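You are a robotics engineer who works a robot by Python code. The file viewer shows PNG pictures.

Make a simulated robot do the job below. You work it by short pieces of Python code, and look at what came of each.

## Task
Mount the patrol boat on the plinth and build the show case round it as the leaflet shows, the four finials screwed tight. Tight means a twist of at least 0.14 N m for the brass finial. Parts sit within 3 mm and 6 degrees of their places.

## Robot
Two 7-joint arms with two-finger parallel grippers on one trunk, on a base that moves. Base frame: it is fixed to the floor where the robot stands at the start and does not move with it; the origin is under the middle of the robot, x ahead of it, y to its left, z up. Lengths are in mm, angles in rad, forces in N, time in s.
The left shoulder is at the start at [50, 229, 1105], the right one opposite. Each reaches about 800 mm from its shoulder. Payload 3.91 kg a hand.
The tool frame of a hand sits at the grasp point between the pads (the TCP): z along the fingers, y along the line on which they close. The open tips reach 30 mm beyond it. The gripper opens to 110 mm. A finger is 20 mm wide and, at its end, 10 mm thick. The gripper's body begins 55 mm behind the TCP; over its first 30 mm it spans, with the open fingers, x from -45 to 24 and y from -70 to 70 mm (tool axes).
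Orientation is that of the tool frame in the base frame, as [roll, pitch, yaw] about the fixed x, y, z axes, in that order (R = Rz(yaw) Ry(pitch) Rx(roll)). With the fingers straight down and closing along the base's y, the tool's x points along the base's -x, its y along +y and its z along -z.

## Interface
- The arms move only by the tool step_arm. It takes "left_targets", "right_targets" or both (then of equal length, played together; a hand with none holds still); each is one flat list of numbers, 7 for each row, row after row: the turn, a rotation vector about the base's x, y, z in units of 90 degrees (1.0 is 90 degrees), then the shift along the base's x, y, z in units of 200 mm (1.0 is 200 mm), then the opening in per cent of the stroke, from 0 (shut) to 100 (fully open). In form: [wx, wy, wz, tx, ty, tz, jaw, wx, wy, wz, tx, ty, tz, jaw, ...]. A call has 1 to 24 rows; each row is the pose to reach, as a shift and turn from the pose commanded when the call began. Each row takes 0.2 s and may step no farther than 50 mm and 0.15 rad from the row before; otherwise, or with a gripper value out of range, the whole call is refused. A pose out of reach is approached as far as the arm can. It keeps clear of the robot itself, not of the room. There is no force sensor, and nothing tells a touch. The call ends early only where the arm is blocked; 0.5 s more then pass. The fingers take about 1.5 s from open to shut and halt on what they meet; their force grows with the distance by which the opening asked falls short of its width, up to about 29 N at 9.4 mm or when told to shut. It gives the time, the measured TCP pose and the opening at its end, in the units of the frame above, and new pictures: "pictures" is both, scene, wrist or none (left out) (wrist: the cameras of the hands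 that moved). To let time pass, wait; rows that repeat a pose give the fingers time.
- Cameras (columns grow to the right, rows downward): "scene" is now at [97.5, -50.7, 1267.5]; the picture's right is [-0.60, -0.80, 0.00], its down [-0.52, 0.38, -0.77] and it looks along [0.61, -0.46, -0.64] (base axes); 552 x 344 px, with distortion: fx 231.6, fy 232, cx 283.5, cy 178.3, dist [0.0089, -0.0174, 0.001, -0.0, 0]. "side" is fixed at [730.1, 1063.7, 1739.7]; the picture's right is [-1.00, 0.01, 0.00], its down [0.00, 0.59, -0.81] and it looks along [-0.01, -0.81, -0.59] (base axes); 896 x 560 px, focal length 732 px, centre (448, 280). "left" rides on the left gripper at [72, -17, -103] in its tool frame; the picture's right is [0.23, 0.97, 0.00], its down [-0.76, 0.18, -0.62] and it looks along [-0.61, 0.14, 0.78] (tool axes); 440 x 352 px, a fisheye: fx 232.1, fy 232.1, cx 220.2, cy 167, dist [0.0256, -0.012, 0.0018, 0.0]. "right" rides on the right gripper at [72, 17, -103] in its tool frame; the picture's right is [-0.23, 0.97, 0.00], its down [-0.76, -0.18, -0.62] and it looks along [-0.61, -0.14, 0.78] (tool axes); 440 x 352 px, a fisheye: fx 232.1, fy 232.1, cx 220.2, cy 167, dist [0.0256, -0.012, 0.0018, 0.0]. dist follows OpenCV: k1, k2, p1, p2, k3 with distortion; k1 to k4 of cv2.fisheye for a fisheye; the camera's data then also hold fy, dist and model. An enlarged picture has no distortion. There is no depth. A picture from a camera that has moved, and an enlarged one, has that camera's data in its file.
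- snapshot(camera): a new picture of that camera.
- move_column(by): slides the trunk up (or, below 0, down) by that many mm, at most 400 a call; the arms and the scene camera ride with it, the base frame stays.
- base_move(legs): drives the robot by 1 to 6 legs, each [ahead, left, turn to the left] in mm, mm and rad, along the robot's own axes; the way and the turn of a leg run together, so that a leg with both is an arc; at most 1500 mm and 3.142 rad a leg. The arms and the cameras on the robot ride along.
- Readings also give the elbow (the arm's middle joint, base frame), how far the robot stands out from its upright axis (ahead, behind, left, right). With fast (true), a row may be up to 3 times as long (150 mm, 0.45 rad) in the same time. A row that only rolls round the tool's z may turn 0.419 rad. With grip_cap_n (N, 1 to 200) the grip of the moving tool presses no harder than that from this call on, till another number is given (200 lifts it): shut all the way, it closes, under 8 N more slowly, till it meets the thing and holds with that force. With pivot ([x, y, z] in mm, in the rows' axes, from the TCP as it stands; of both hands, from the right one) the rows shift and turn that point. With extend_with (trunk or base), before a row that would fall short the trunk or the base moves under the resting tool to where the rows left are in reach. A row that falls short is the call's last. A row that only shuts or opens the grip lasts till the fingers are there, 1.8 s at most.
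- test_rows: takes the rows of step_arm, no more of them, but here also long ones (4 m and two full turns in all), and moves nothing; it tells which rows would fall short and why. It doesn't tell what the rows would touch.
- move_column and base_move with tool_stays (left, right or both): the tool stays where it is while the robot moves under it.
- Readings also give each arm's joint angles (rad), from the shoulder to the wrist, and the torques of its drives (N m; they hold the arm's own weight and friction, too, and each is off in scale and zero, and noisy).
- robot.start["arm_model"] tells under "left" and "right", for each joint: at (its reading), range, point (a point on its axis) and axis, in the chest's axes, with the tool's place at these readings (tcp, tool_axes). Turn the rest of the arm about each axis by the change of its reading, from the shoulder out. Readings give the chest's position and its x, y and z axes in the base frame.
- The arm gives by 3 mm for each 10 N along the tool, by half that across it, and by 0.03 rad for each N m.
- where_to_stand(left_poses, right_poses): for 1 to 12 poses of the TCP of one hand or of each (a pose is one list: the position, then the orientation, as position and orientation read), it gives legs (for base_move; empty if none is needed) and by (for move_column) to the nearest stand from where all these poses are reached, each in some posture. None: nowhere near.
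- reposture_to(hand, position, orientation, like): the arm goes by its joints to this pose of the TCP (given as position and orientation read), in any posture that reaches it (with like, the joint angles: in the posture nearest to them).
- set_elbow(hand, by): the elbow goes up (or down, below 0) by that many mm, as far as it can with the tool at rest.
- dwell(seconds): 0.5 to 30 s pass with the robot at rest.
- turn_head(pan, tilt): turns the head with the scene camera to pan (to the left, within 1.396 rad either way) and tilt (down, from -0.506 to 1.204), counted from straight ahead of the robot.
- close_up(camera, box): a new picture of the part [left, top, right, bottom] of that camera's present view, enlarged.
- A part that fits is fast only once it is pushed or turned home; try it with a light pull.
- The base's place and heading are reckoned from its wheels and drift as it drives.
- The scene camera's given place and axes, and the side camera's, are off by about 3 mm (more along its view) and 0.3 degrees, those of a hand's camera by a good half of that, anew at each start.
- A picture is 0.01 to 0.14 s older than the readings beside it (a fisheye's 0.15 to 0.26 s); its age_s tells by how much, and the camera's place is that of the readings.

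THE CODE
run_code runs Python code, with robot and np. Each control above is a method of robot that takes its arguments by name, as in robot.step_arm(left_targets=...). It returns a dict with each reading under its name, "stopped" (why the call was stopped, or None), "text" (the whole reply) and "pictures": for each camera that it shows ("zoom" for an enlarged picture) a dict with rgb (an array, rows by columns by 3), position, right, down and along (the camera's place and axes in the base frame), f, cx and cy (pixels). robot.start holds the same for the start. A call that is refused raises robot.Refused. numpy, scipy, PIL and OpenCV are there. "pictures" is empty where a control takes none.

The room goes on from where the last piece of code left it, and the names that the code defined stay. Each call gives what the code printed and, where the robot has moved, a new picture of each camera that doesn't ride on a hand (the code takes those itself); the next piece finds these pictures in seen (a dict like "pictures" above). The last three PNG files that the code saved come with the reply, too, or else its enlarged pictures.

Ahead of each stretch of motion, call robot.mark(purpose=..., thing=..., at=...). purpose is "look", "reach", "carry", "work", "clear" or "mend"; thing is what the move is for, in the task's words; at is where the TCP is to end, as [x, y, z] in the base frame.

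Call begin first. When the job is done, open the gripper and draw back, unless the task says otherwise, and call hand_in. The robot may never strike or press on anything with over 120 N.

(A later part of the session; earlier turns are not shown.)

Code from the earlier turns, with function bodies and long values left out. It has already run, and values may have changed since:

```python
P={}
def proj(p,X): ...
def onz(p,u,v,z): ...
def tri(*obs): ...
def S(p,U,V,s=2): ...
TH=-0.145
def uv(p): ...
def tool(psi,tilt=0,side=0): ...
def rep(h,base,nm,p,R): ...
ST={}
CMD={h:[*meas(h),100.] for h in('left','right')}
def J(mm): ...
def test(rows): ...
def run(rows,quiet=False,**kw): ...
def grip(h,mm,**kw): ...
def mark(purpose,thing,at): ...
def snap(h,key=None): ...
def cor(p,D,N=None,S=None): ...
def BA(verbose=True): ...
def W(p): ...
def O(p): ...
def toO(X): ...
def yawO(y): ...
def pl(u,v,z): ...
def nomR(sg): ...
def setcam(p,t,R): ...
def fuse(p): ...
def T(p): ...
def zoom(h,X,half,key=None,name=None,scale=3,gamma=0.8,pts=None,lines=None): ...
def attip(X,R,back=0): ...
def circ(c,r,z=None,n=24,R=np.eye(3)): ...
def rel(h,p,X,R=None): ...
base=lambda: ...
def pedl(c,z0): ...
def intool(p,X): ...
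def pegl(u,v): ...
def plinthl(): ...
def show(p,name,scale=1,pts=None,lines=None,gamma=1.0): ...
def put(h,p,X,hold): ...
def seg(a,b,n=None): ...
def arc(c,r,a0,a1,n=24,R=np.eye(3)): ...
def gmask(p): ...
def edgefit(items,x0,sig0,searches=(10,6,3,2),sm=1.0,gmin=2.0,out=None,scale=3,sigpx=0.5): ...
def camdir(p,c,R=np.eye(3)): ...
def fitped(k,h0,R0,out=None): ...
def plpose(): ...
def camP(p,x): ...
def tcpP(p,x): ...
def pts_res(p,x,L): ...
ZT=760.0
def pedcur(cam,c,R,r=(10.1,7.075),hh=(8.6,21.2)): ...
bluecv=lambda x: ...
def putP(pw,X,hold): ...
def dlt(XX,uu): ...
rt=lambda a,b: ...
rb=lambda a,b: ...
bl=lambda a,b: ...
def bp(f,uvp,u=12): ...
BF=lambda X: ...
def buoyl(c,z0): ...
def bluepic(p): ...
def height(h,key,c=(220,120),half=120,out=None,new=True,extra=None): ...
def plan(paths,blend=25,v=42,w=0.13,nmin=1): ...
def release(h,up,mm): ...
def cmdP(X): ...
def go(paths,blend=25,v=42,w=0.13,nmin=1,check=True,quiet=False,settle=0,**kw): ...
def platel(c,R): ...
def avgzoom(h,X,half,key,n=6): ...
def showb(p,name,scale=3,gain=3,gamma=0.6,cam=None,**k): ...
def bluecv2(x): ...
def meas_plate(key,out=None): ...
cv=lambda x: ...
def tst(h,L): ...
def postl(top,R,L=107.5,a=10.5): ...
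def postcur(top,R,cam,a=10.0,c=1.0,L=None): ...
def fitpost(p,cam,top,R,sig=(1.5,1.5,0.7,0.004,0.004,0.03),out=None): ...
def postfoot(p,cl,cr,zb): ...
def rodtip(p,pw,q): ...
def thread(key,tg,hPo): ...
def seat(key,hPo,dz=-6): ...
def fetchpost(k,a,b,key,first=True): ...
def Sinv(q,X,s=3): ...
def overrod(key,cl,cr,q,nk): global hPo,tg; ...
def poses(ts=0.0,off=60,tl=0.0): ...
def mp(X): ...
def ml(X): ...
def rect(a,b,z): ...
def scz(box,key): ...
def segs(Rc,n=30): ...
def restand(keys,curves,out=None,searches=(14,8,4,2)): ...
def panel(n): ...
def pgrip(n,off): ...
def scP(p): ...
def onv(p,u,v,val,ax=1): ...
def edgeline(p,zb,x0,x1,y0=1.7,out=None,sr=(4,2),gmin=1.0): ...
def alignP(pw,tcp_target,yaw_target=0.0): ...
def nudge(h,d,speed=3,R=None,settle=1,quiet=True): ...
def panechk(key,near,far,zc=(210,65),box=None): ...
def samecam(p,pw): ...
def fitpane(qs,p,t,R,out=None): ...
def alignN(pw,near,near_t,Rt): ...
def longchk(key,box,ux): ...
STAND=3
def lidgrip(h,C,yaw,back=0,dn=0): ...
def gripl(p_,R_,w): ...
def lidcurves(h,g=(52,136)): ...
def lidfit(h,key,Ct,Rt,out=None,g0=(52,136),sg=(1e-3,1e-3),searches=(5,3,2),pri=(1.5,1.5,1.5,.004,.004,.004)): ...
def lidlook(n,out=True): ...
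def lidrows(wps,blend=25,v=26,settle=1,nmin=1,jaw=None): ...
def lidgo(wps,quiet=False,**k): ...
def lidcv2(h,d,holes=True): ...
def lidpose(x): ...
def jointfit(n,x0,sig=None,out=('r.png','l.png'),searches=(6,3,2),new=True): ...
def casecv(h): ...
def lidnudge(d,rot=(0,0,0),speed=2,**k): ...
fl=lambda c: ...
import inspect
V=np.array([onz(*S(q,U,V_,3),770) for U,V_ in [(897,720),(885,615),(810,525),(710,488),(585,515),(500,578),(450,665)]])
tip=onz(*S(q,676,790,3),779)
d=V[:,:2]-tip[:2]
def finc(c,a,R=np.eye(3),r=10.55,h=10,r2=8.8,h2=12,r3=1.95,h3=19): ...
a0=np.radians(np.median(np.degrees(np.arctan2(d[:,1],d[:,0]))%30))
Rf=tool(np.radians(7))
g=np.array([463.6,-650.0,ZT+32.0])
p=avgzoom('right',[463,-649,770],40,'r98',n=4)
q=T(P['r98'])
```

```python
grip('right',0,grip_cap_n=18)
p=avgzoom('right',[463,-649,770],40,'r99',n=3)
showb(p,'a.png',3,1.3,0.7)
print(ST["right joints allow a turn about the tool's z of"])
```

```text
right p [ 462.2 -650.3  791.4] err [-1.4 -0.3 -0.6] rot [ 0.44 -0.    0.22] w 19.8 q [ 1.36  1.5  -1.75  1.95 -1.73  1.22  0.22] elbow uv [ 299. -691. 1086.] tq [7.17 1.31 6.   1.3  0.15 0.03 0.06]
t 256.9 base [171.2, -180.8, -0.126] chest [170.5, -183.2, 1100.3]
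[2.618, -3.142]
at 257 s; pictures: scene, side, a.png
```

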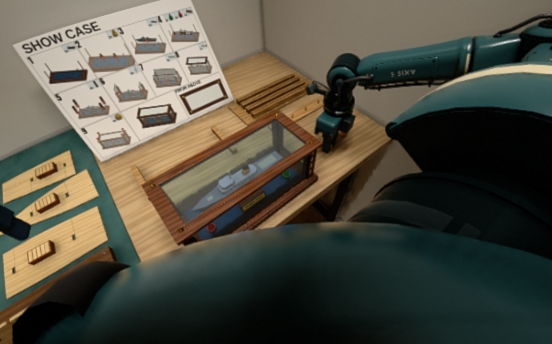

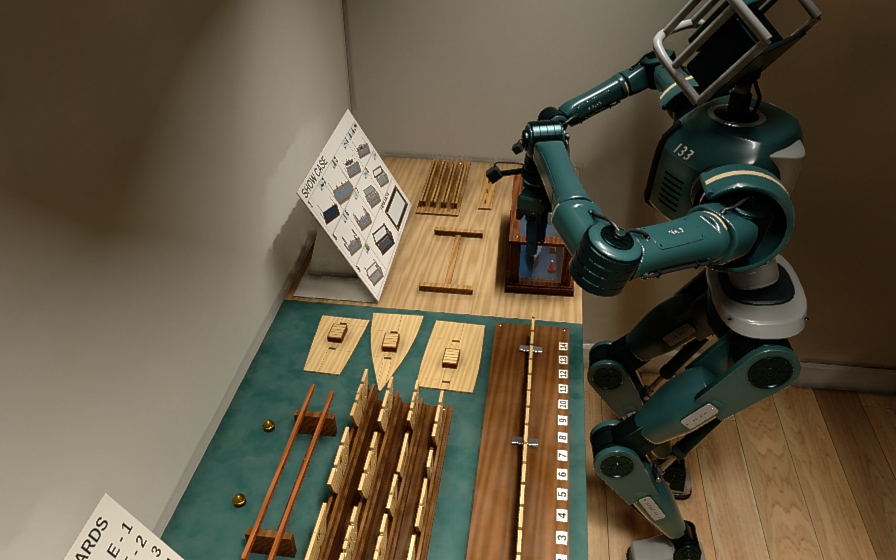

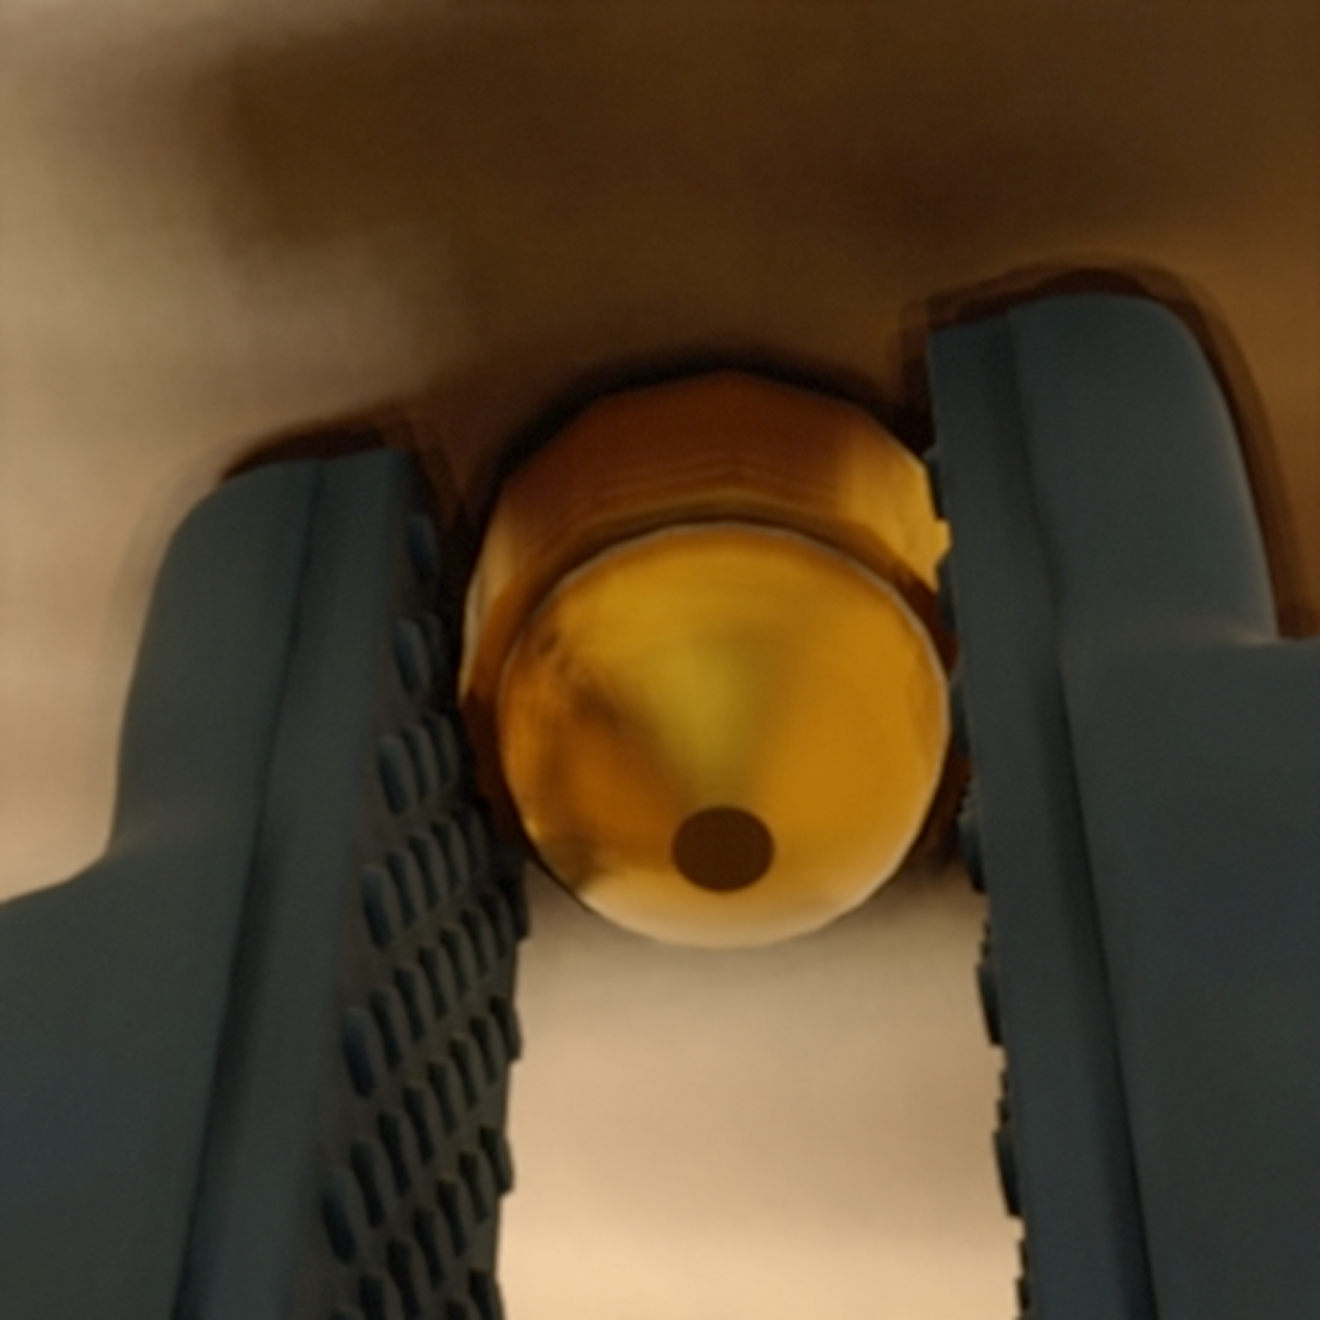

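```python
HF=31.5
psi0=np.radians(7);psi1=TH+3.40
c0=CMD['right'][0].copy();hov=cmdP([56,-146,120.3+22+HF])
mark('carry','brass finial',cmdP([56,-146,120.3+HF]))
a=lambda f:tool(psi0+f*(psi1-psi0))
mid=c0*0.6+hov*0.4;mid[2]=hov[2]+14
mid2=c0*0.1+hov*0.9;mid2[2]=hov[2]+10
wp=[(c0+[0,0,25],a(0.03),None,30),(c0+[0,0,150],a(0.35),None,42),(mid,a(0.62),None,42),(mid2,a(0.88),None,42),(hov,a(1),None,30)]
rows=plan({'right':wp},blend=25,w=0.145);print(len(rows['right']));print(test(rows))
for p_,R_,j in rows['right']: print(uv(p_).round(),round(np.arctan2(R_[1,0],R_[0,0]),2))
```

```text
25
every row is in reach
[ 553. -576.  802.] 0.16
[ 553. -576.  824.] 0.28
[ 553. -576.  842.] 0.42
[ 553. -576.  860.] 0.56
[ 553. -576.  877.] 0.7
[ 553. -576.  895.] 0.84
[ 553. -576.  912.] 0.98
[ 553. -575.  928.] 1.12
[ 556. -571.  939.] 1.26
[ 559. -565.  947.] 1.4
[ 563. -557.  953.] 1.55
[ 567. -549.  958.] 1.69
[ 572. -540.  963.] 1.83
[ 577. -531.  966.] 1.97
[ 582. -522.  969.] 2.11
[ 587. -512.  970.] 2.25
[ 593. -502.  970.] 2.39
[ 599. -491.  969.] 2.53
[ 605. -480.  968.] 2.68
[ 610. -469.  968.] 2.82
[ 614. -462.  965.] 2.96
[ 617. -457.  961.] 3.1
[ 619. -454.  959.] -3.09
[ 619. -452.  958.] -3.04
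[ 620. -452.  957.] -3.03
at 257 s; pictures: scene, side
```

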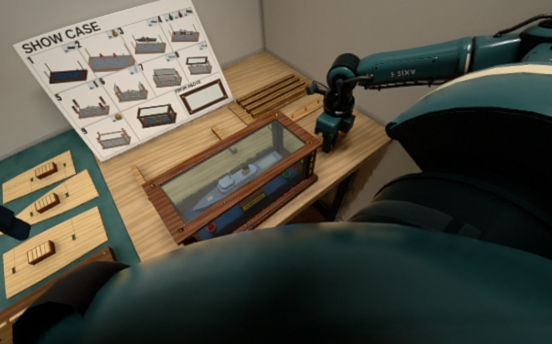

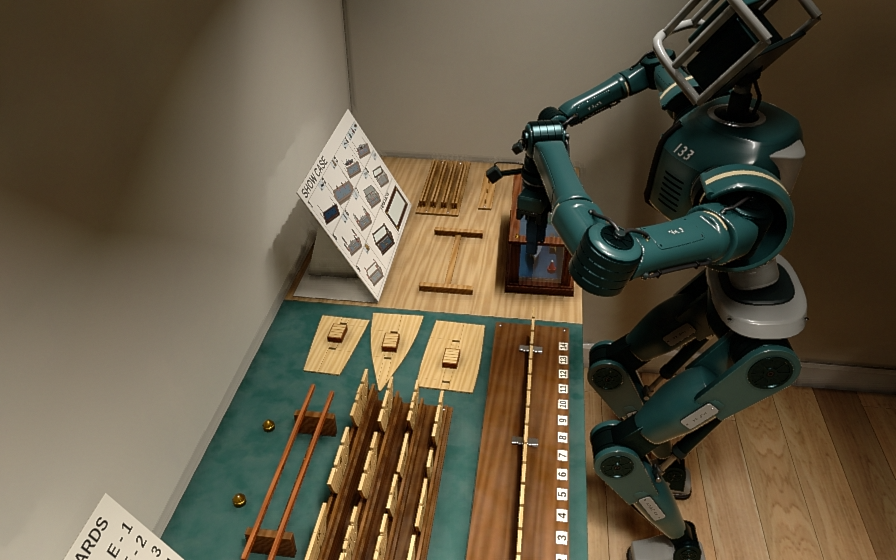

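```python
psi1=TH+3.30
wp=[(c0+[0,0,25],a(0.03),None,30),(c0+[0,0,150],a(0.35),None,42),(mid,a(0.62),None,42),(mid2,a(0.88),None,42),(hov,a(1),None,30)]
rows=plan({'right':wp},blend=25,w=0.149);n=len(rows['right']);print(n)
if n<24: rows['right']+=[rows['right'][-1]]
run(rows)
print(ST["right joints allow a turn about the tool's z of"])
p=avgzoom('right',cmdP([56,-146,125]),70,'r100',n=3)
rodl=lambda sx,sy:[circ([56*sx,146*sy,120.3],1.4),circ([56*sx,146*sy,119.2],2.5),circ([56*sx,146*sy,111.8],2.5)]
lidl=[rect(71.75,162.15,111.8),rect(51.3,137.1,111.8)]
showb(p,'a.png',3,1.3,0.7,cam=camP(p,np.zeros(6)),lines=rodl(1,-1)+lidl)
```

```text
24
right p [ 547.4 -537.3  957.5] err [-0.31 -0.41  0.21] rot [ 0.09  0.06 -0.28] w 19.4 q [ 1.56  1.14 -1.42  1.94 -1.52  1.7  -2.48] elbow uv [ 402. -655. 1108.] tq [10.24 -1.09  6.06  0.27  0.04 -0.13  0.12]
t 262.0 base [171.2, -180.8, -0.126] chest [170.2, -184.4, 1106.4]
[5.411, -0.524]
at 262 s; pictures: scene, side, a.png
```

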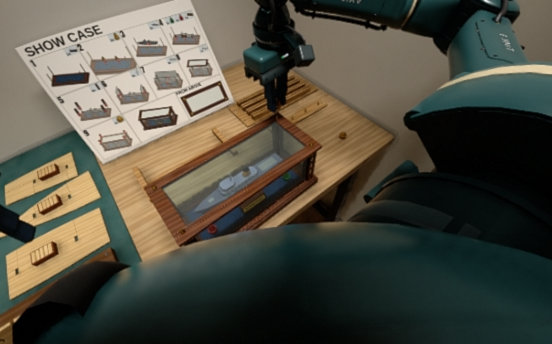

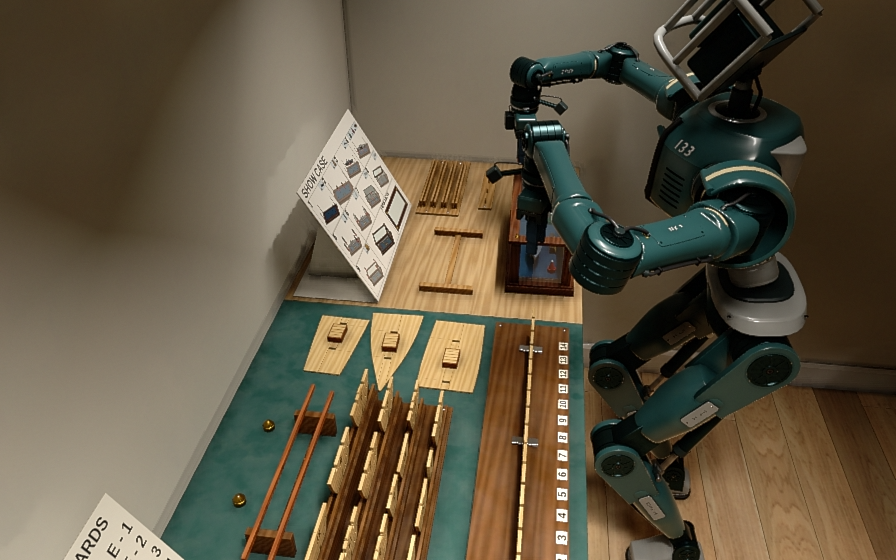

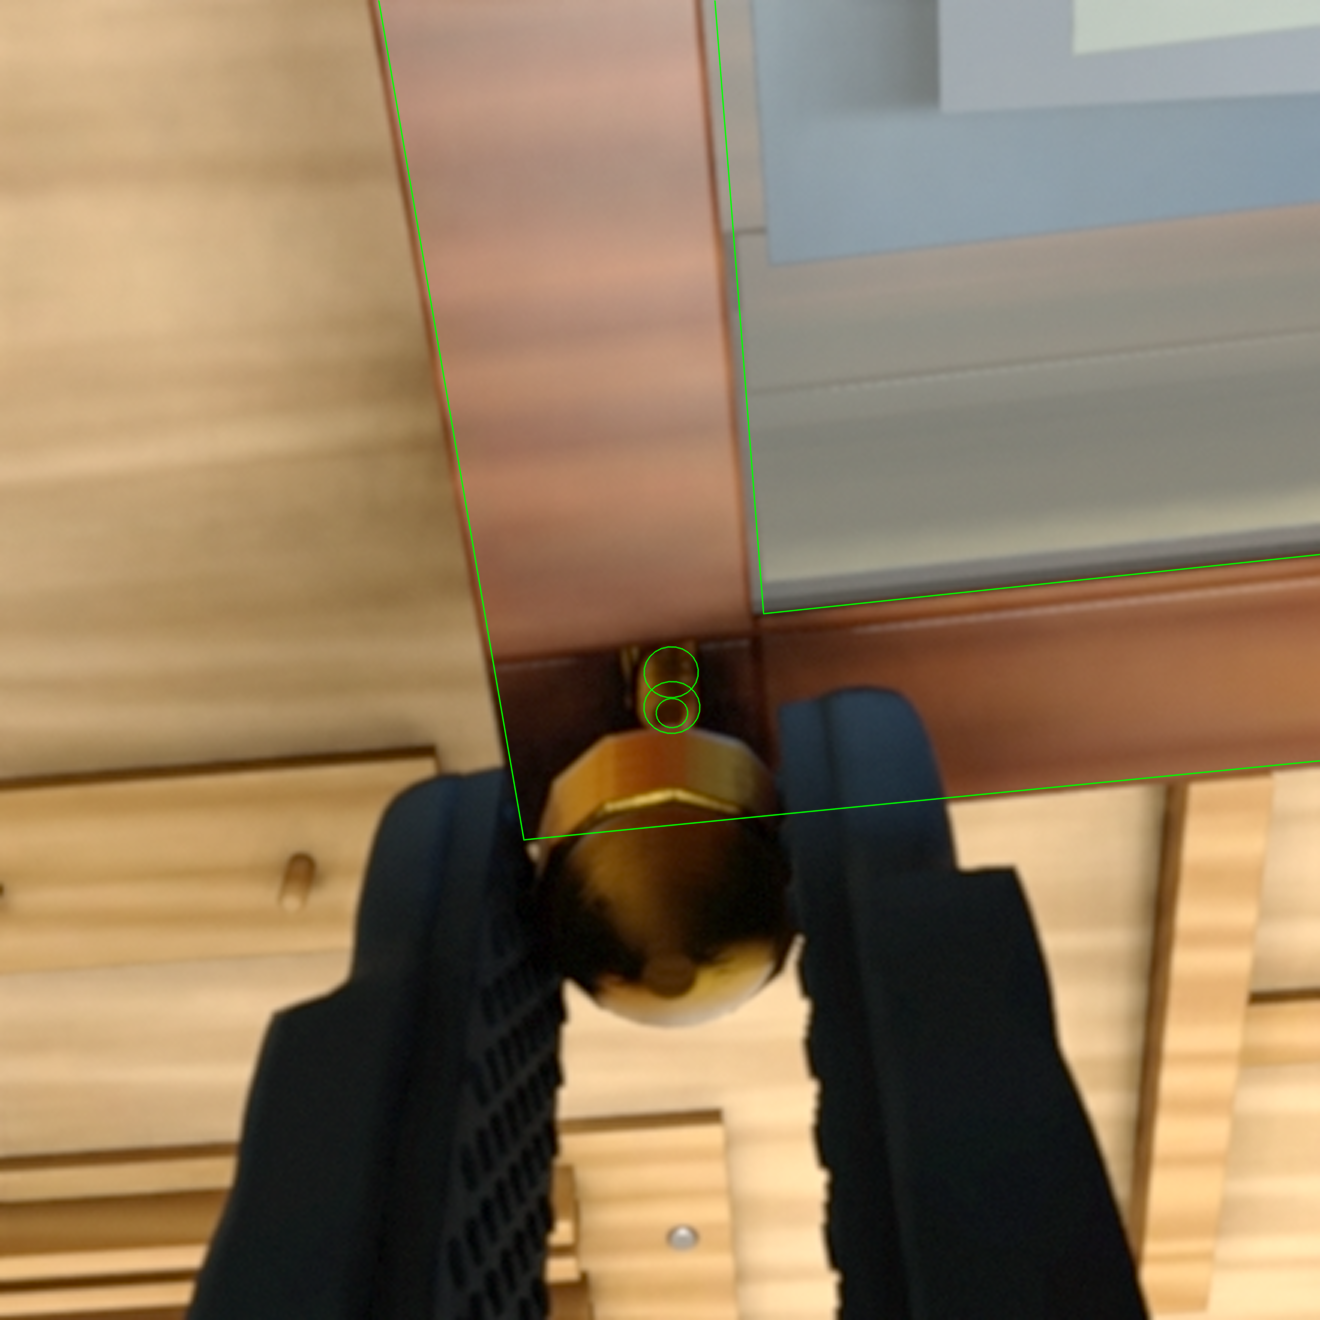

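```python
def lidfit(h,key,X,half=130,out=None,x0=None):
    p=avgzoom(h,cmdP(X),half,key,n=3)
    cv=segs(rect(71.75,162.15,111.3),)+segs(rect(51.3,137.1,111.8))
    x,sd=edgefit([(p,lambda x:camP(p,x),lambda x:cv,True)],np.zeros(6) if x0 is None else x0,[2,2,1,.004,.004,.01],searches=(5,3,2),out=[out] if out else None,scale=3)
    p['x']=x;p['cmd']=[CMD[h][0].copy(),CMD[h][1].copy()];t,R=tcpP(p,x)
    print('x',x[:3],np.degrees(x[3:]),'sd',sd[:3],'tcp',t,'axis',R[:,2]*100,'tip',t+R@[0,0,HF]);return p
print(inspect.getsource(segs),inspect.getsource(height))
pw=lidfit('right','r101',[30,-130,112],130,'a.png')
p=avgzoom('right',cmdP([56,-146,118]),32,'r102',n=5)
showb(p,'b.png',3,2,0.6,cam=samecam(p,pw),lines=rodl(1,-1)+lidl)
showb(p,'c.png',3,2,0.6)
```

```text
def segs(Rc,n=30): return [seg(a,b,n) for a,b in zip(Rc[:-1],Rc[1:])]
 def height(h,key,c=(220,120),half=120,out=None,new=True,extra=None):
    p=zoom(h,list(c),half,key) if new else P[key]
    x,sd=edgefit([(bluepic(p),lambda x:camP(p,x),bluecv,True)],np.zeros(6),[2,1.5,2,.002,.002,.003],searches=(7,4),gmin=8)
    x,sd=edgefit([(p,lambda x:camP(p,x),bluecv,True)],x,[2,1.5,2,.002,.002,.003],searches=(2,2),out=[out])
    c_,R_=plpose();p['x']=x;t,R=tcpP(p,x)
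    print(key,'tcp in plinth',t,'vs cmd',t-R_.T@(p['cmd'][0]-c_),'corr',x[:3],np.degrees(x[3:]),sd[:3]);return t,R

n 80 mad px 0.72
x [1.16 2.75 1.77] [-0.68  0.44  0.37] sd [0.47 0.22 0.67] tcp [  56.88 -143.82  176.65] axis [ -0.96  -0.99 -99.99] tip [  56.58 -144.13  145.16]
at 262 s; pictures: a.png, b.png, c.png
```

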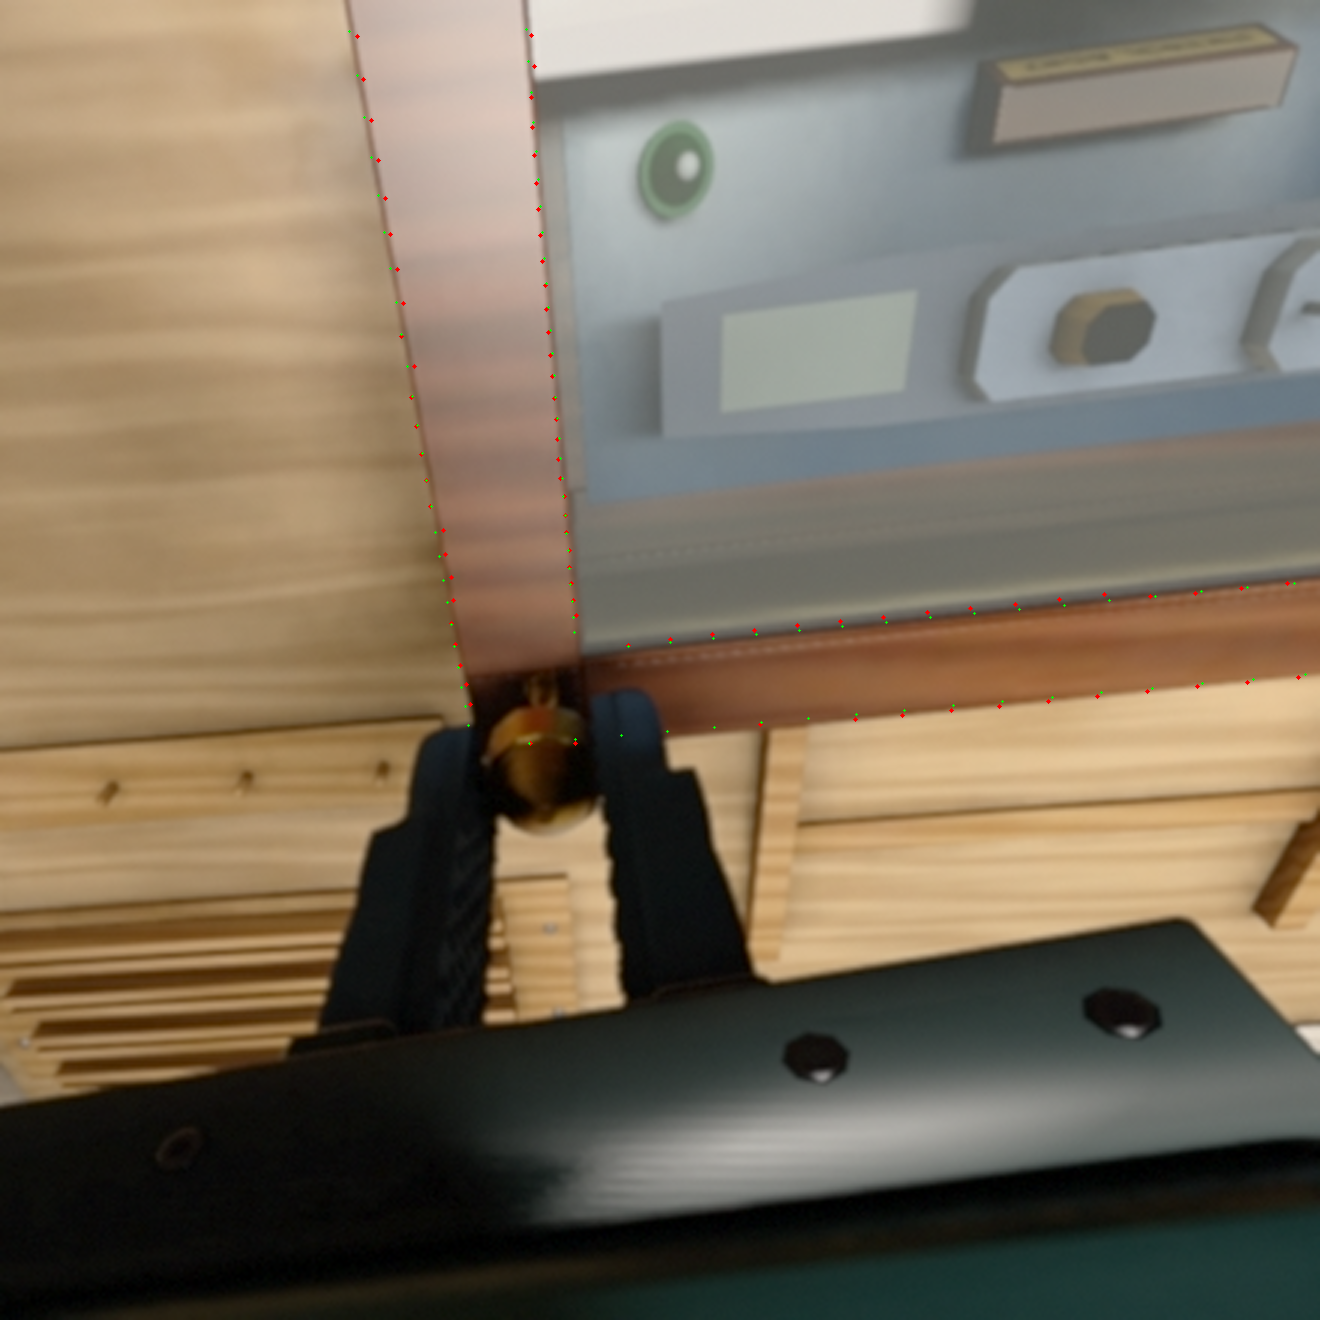

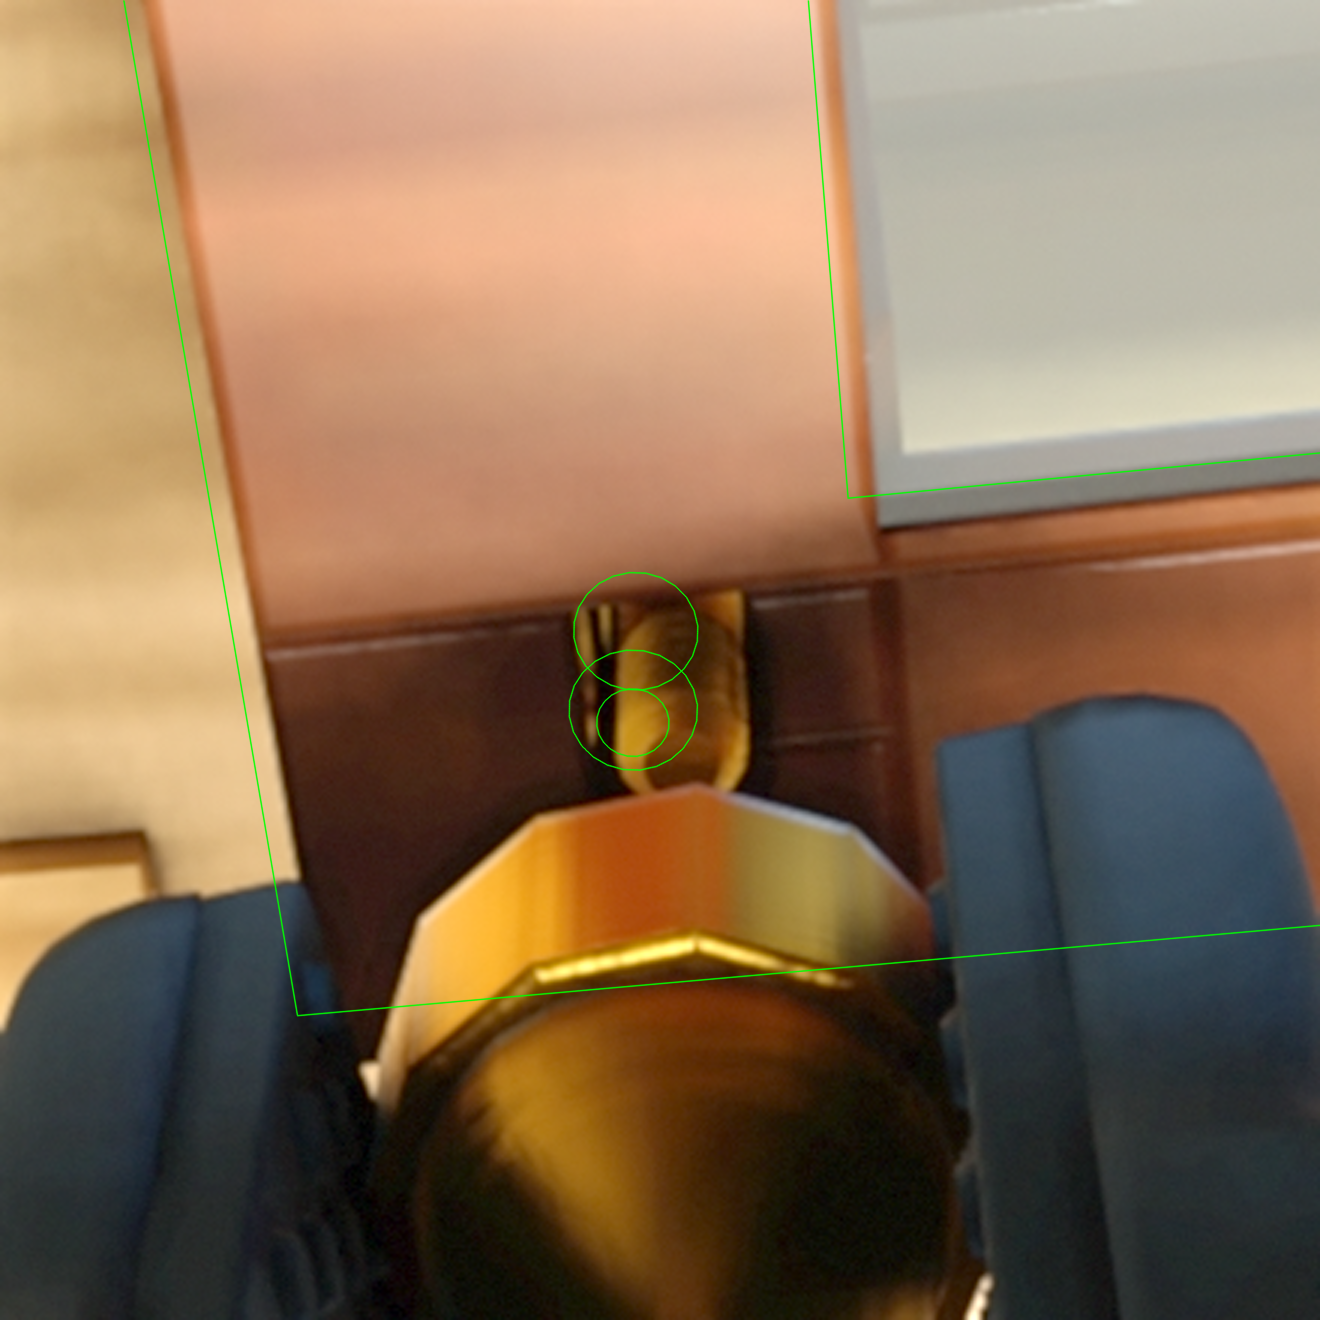

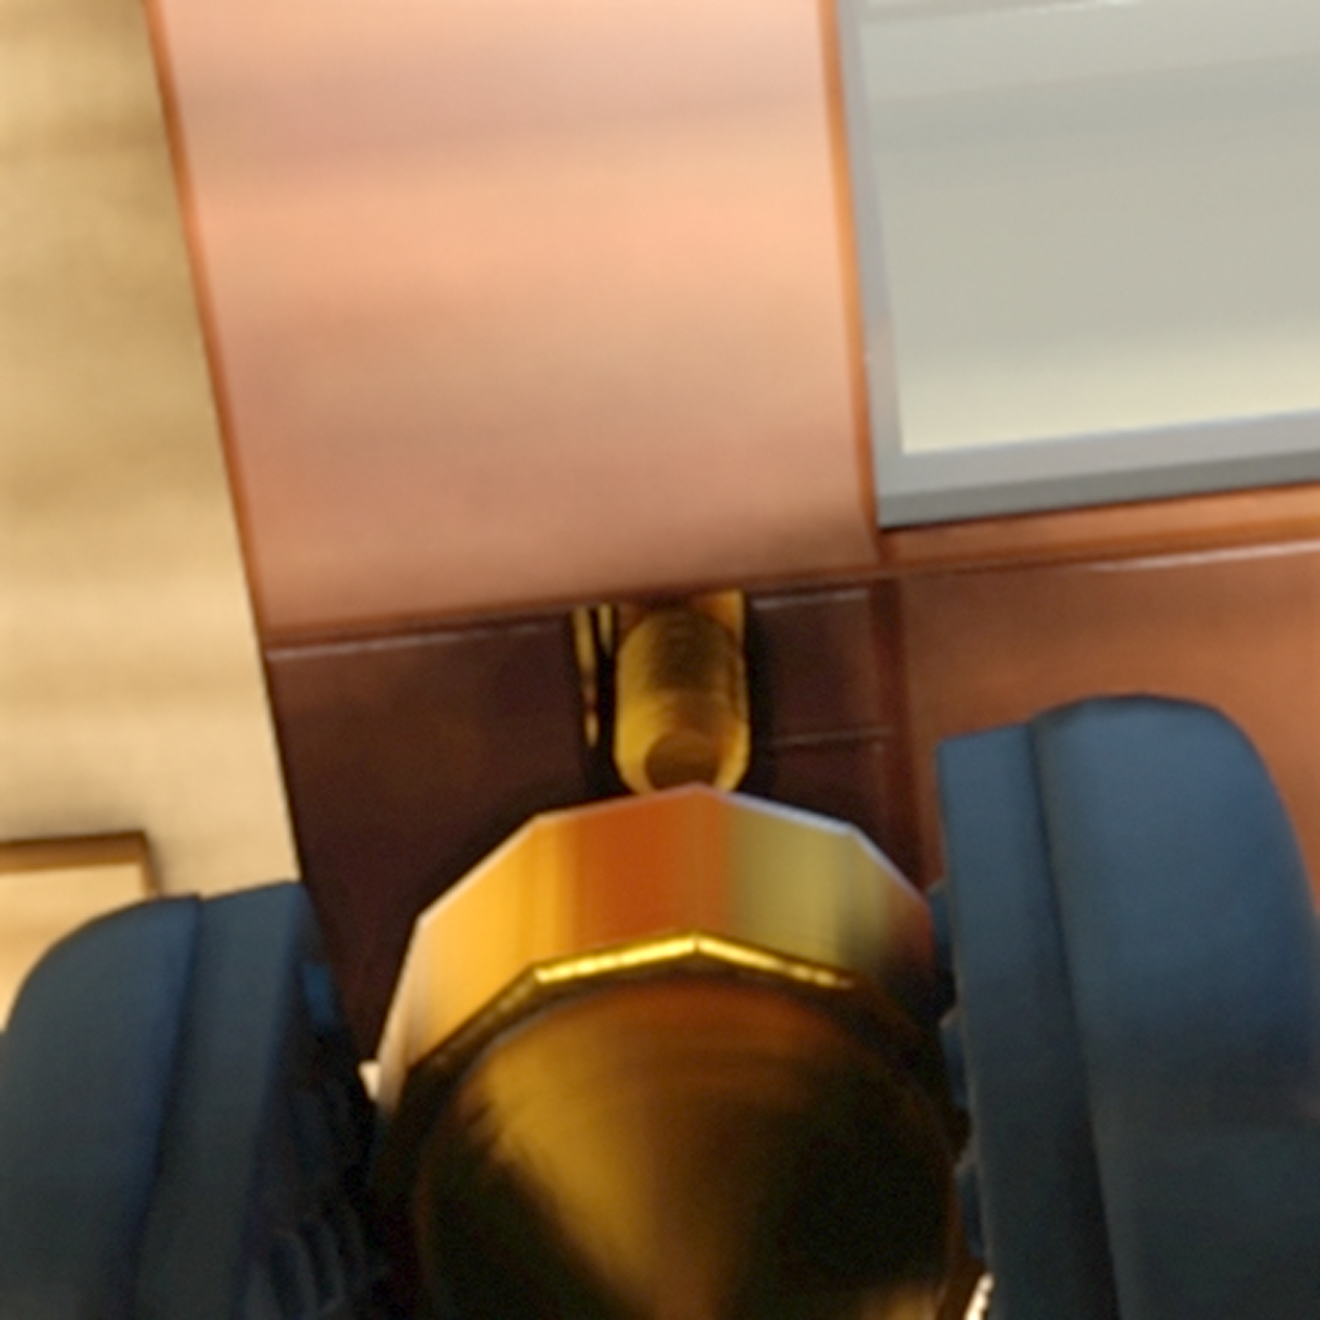

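```python
p=P['r102'];t,R=tcpP(p,np.zeros(6));print('tcp',t,'finial bottom',t+R@[0,0,HF])
q=camP(p,np.zeros(6))
for z in(119.3,120.3,121.3): print('rod',onz(*S(q,681,766,3),z))
qt=T(p);print('fin vertices top',[onz(*S(qt,U,V,3),21.5) for U,V in((697,938),(535,972))],'bottom',[onz(*S(qt,U,V,3),31.5) for U,V in((699,786),(535,818),(855,827),(420,917))])
s=snap('scene');s['stand']=STAND;u=np.array(proj(O(s),cmdP([56,-146,130]))).ravel();print(u)
acc=0
for i in range(6):
    z=scz([int(u[0])-22,int(u[1])-16,int(u[0])+22,int(u[1])+16],'s102');acc=acc+z['rgb'].astype(float)
z['rgb']=acc/6
showb(z,'a.png',2,2,0.6,cam=scP(z),lines=rodl(1,-1)+lidl+finc(t+R@[0,0,HF],0,r=10.35)[:2])
showb(z,'b.png',2,2,0.6,cam=scP(z))
```

```text
tcp [  55.72 -146.57  174.88] finial bottom [  55.66 -146.51  143.38]
rod [  56.9  -146.38  119.3 ]
rod [  56.42 -146.33  120.3 ]
rod [  55.95 -146.29  121.3 ]
fin vertices top [array([ 9.  ,  2.59, 21.5 ]), array([ 8.99, -2.63, 21.5 ])] bottom [array([ 9.24,  2.8 , 31.5 ]), array([ 9.34, -2.74, 31.5 ]), array([ 6.63,  7.52, 31.5 ]), array([ 6.69, -7.39, 31.5 ])]
[276.78 111.95]
at 262 s; pictures: a.png, b.png
```

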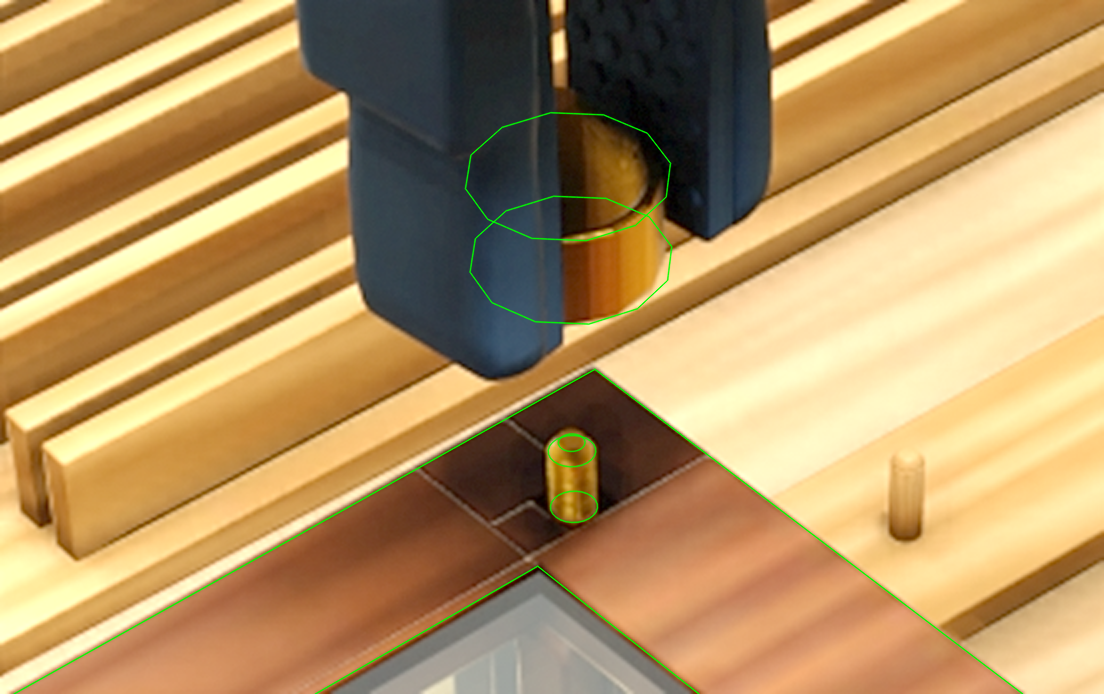

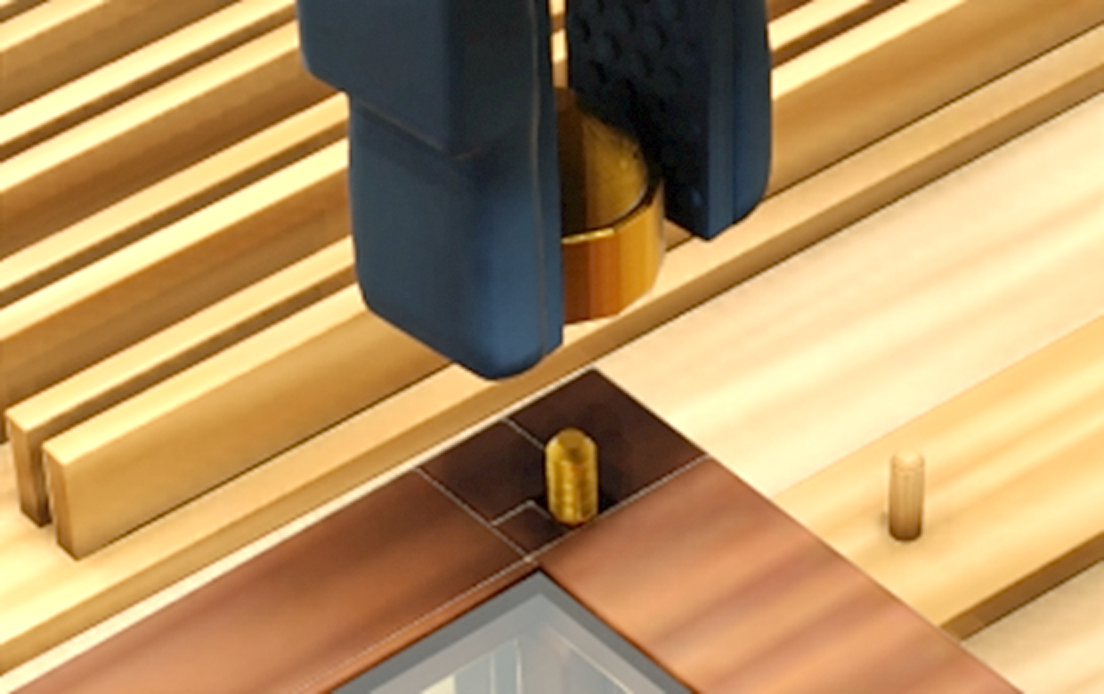

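```python
def headz(X,key,n=5,hw=22,hh=16):
    s=snap('scene');s['stand']=STAND;u=np.array(proj(O(s),cmdP(X))).ravel();acc=0
    for i in range(n):
        z=scz([int(u[0])-hw,int(u[1])-hh,int(u[0])+hw,int(u[1])+hh],key);acc=acc+z['rgb'].astype(float)
    z['rgb']=acc/n;return z
def look(h,sx,sy,key,hand=True):
    p=avgzoom(h,cmdP([56*sx,146*sy,118]),40,key,n=3);t,R=tcpP(p,np.zeros(6));b=t+R@[0,0,HF]
    print('tcp',t,'bottom',b,'cmd',plpose()[1].T@(CMD[h][0]-plpose()[0]))
    z=headz([56*sx,146*sy,122],'s'+key);a_=np.arctan2(R[1,0],R[0,0])+np.pi/12
    showb(z,'a.png',2,1.8,0.6,cam=scP(z),lines=rodl(sx,sy)+lidl+finc(b,a_,r=10.35)[:2])
    if hand: showb(p,'b.png',2,1.8,0.6,cam=camP(p,np.zeros(6)),lines=rodl(sx,sy)+lidl)
    return p,z
mark('carry','brass finial',cmdP([56,-146,118+HF]))
nudge('right',[0,0.1,-25],speed=14,quiet=False)
look('right',1,-1,'r103');
```

```text
right p [ 548.2 -538.   932.3] err [ 0.48 -1.21  0.01] rot [ 0.09  0.06 -0.28] w 19.4 q [ 1.51  1.14 -1.44  1.95 -1.57  1.65 -2.48] elbow uv [ 401. -656. 1099.] tq [10.2  -0.17  6.26  0.45  0.01 -0.06  0.09]
t 263.1 base [171.2, -180.8, -0.126] chest [170.2, -184.4, 1106.4]
tcp [  55.86 -146.96  148.96] bottom [  55.82 -146.92  117.46] cmd [  56.  -145.9  148.8]
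at 263 s; pictures: scene, side, a.png, b.png
```

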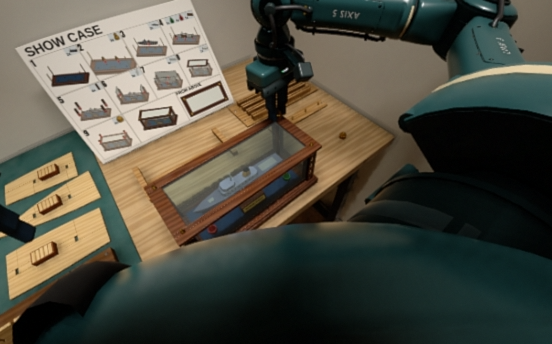

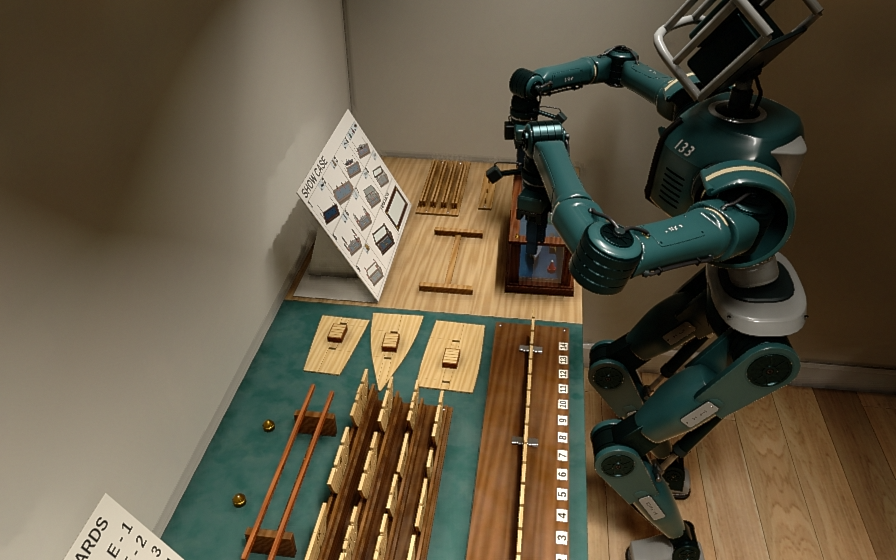

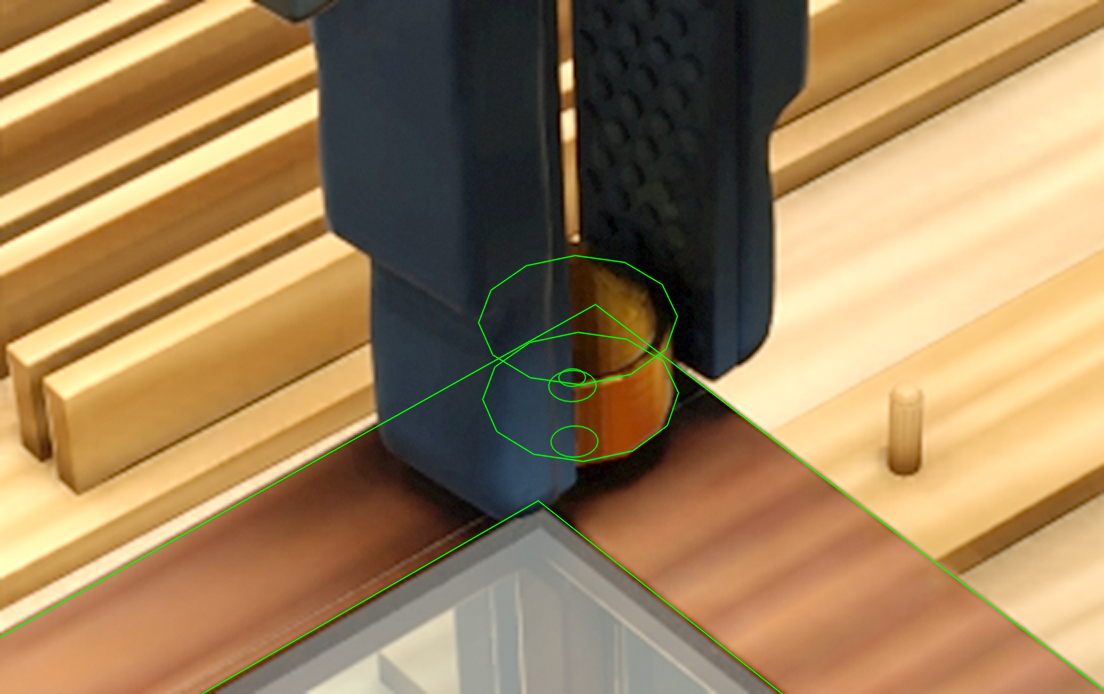

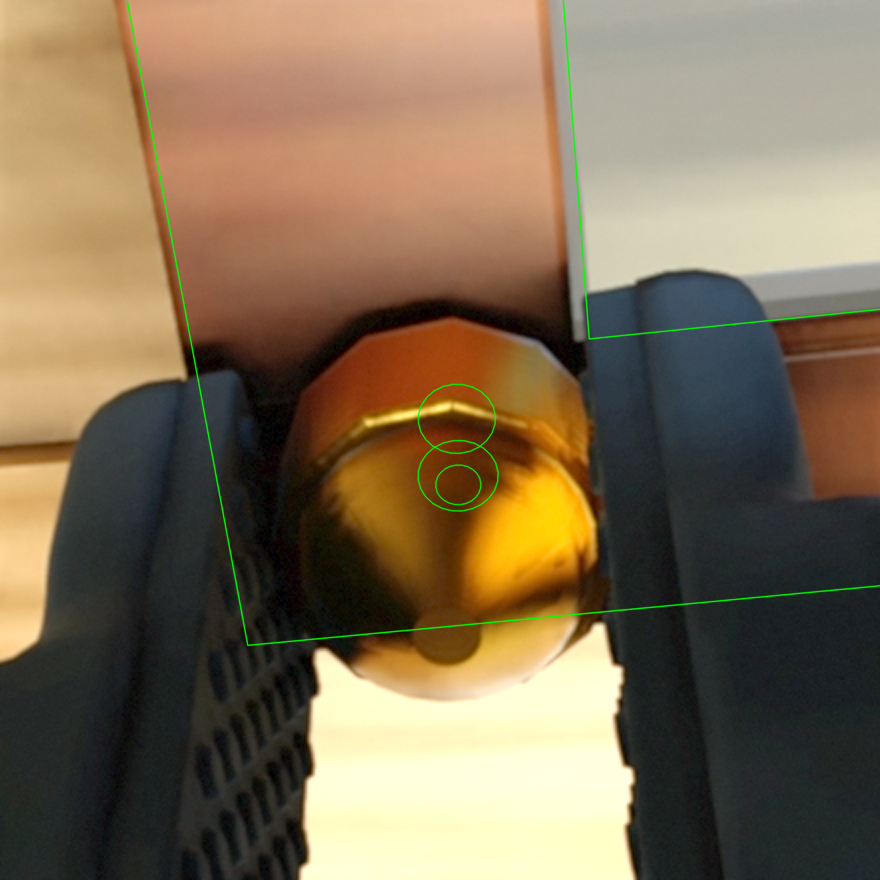

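```python
nudge('right',[0,0.3,-3.2],speed=4,quiet=False)
look('right',1,-1,'r104');
```

```text
right p [ 546.4 -537.2  929.9] err [-1.36 -0.7   0.81] rot [ 0.02  0.06 -0.39] w 19.4 q [ 1.5   1.14 -1.45  1.95 -1.57  1.64 -2.48] elbow uv [ 399. -661. 1098.] tq [ 9.92 -0.45  5.3   0.64  0.08 -0.05  0.1 ]
t 263.9 base [171.2, -180.8, -0.126] chest [170.1, -184.3, 1106.4]
tcp [  54.68 -147.13  146.96] bottom [  54.64 -147.14  115.46] cmd [  56.  -145.6  145.6]
at 264 s; pictures: scene, side, a.png, b.png
```

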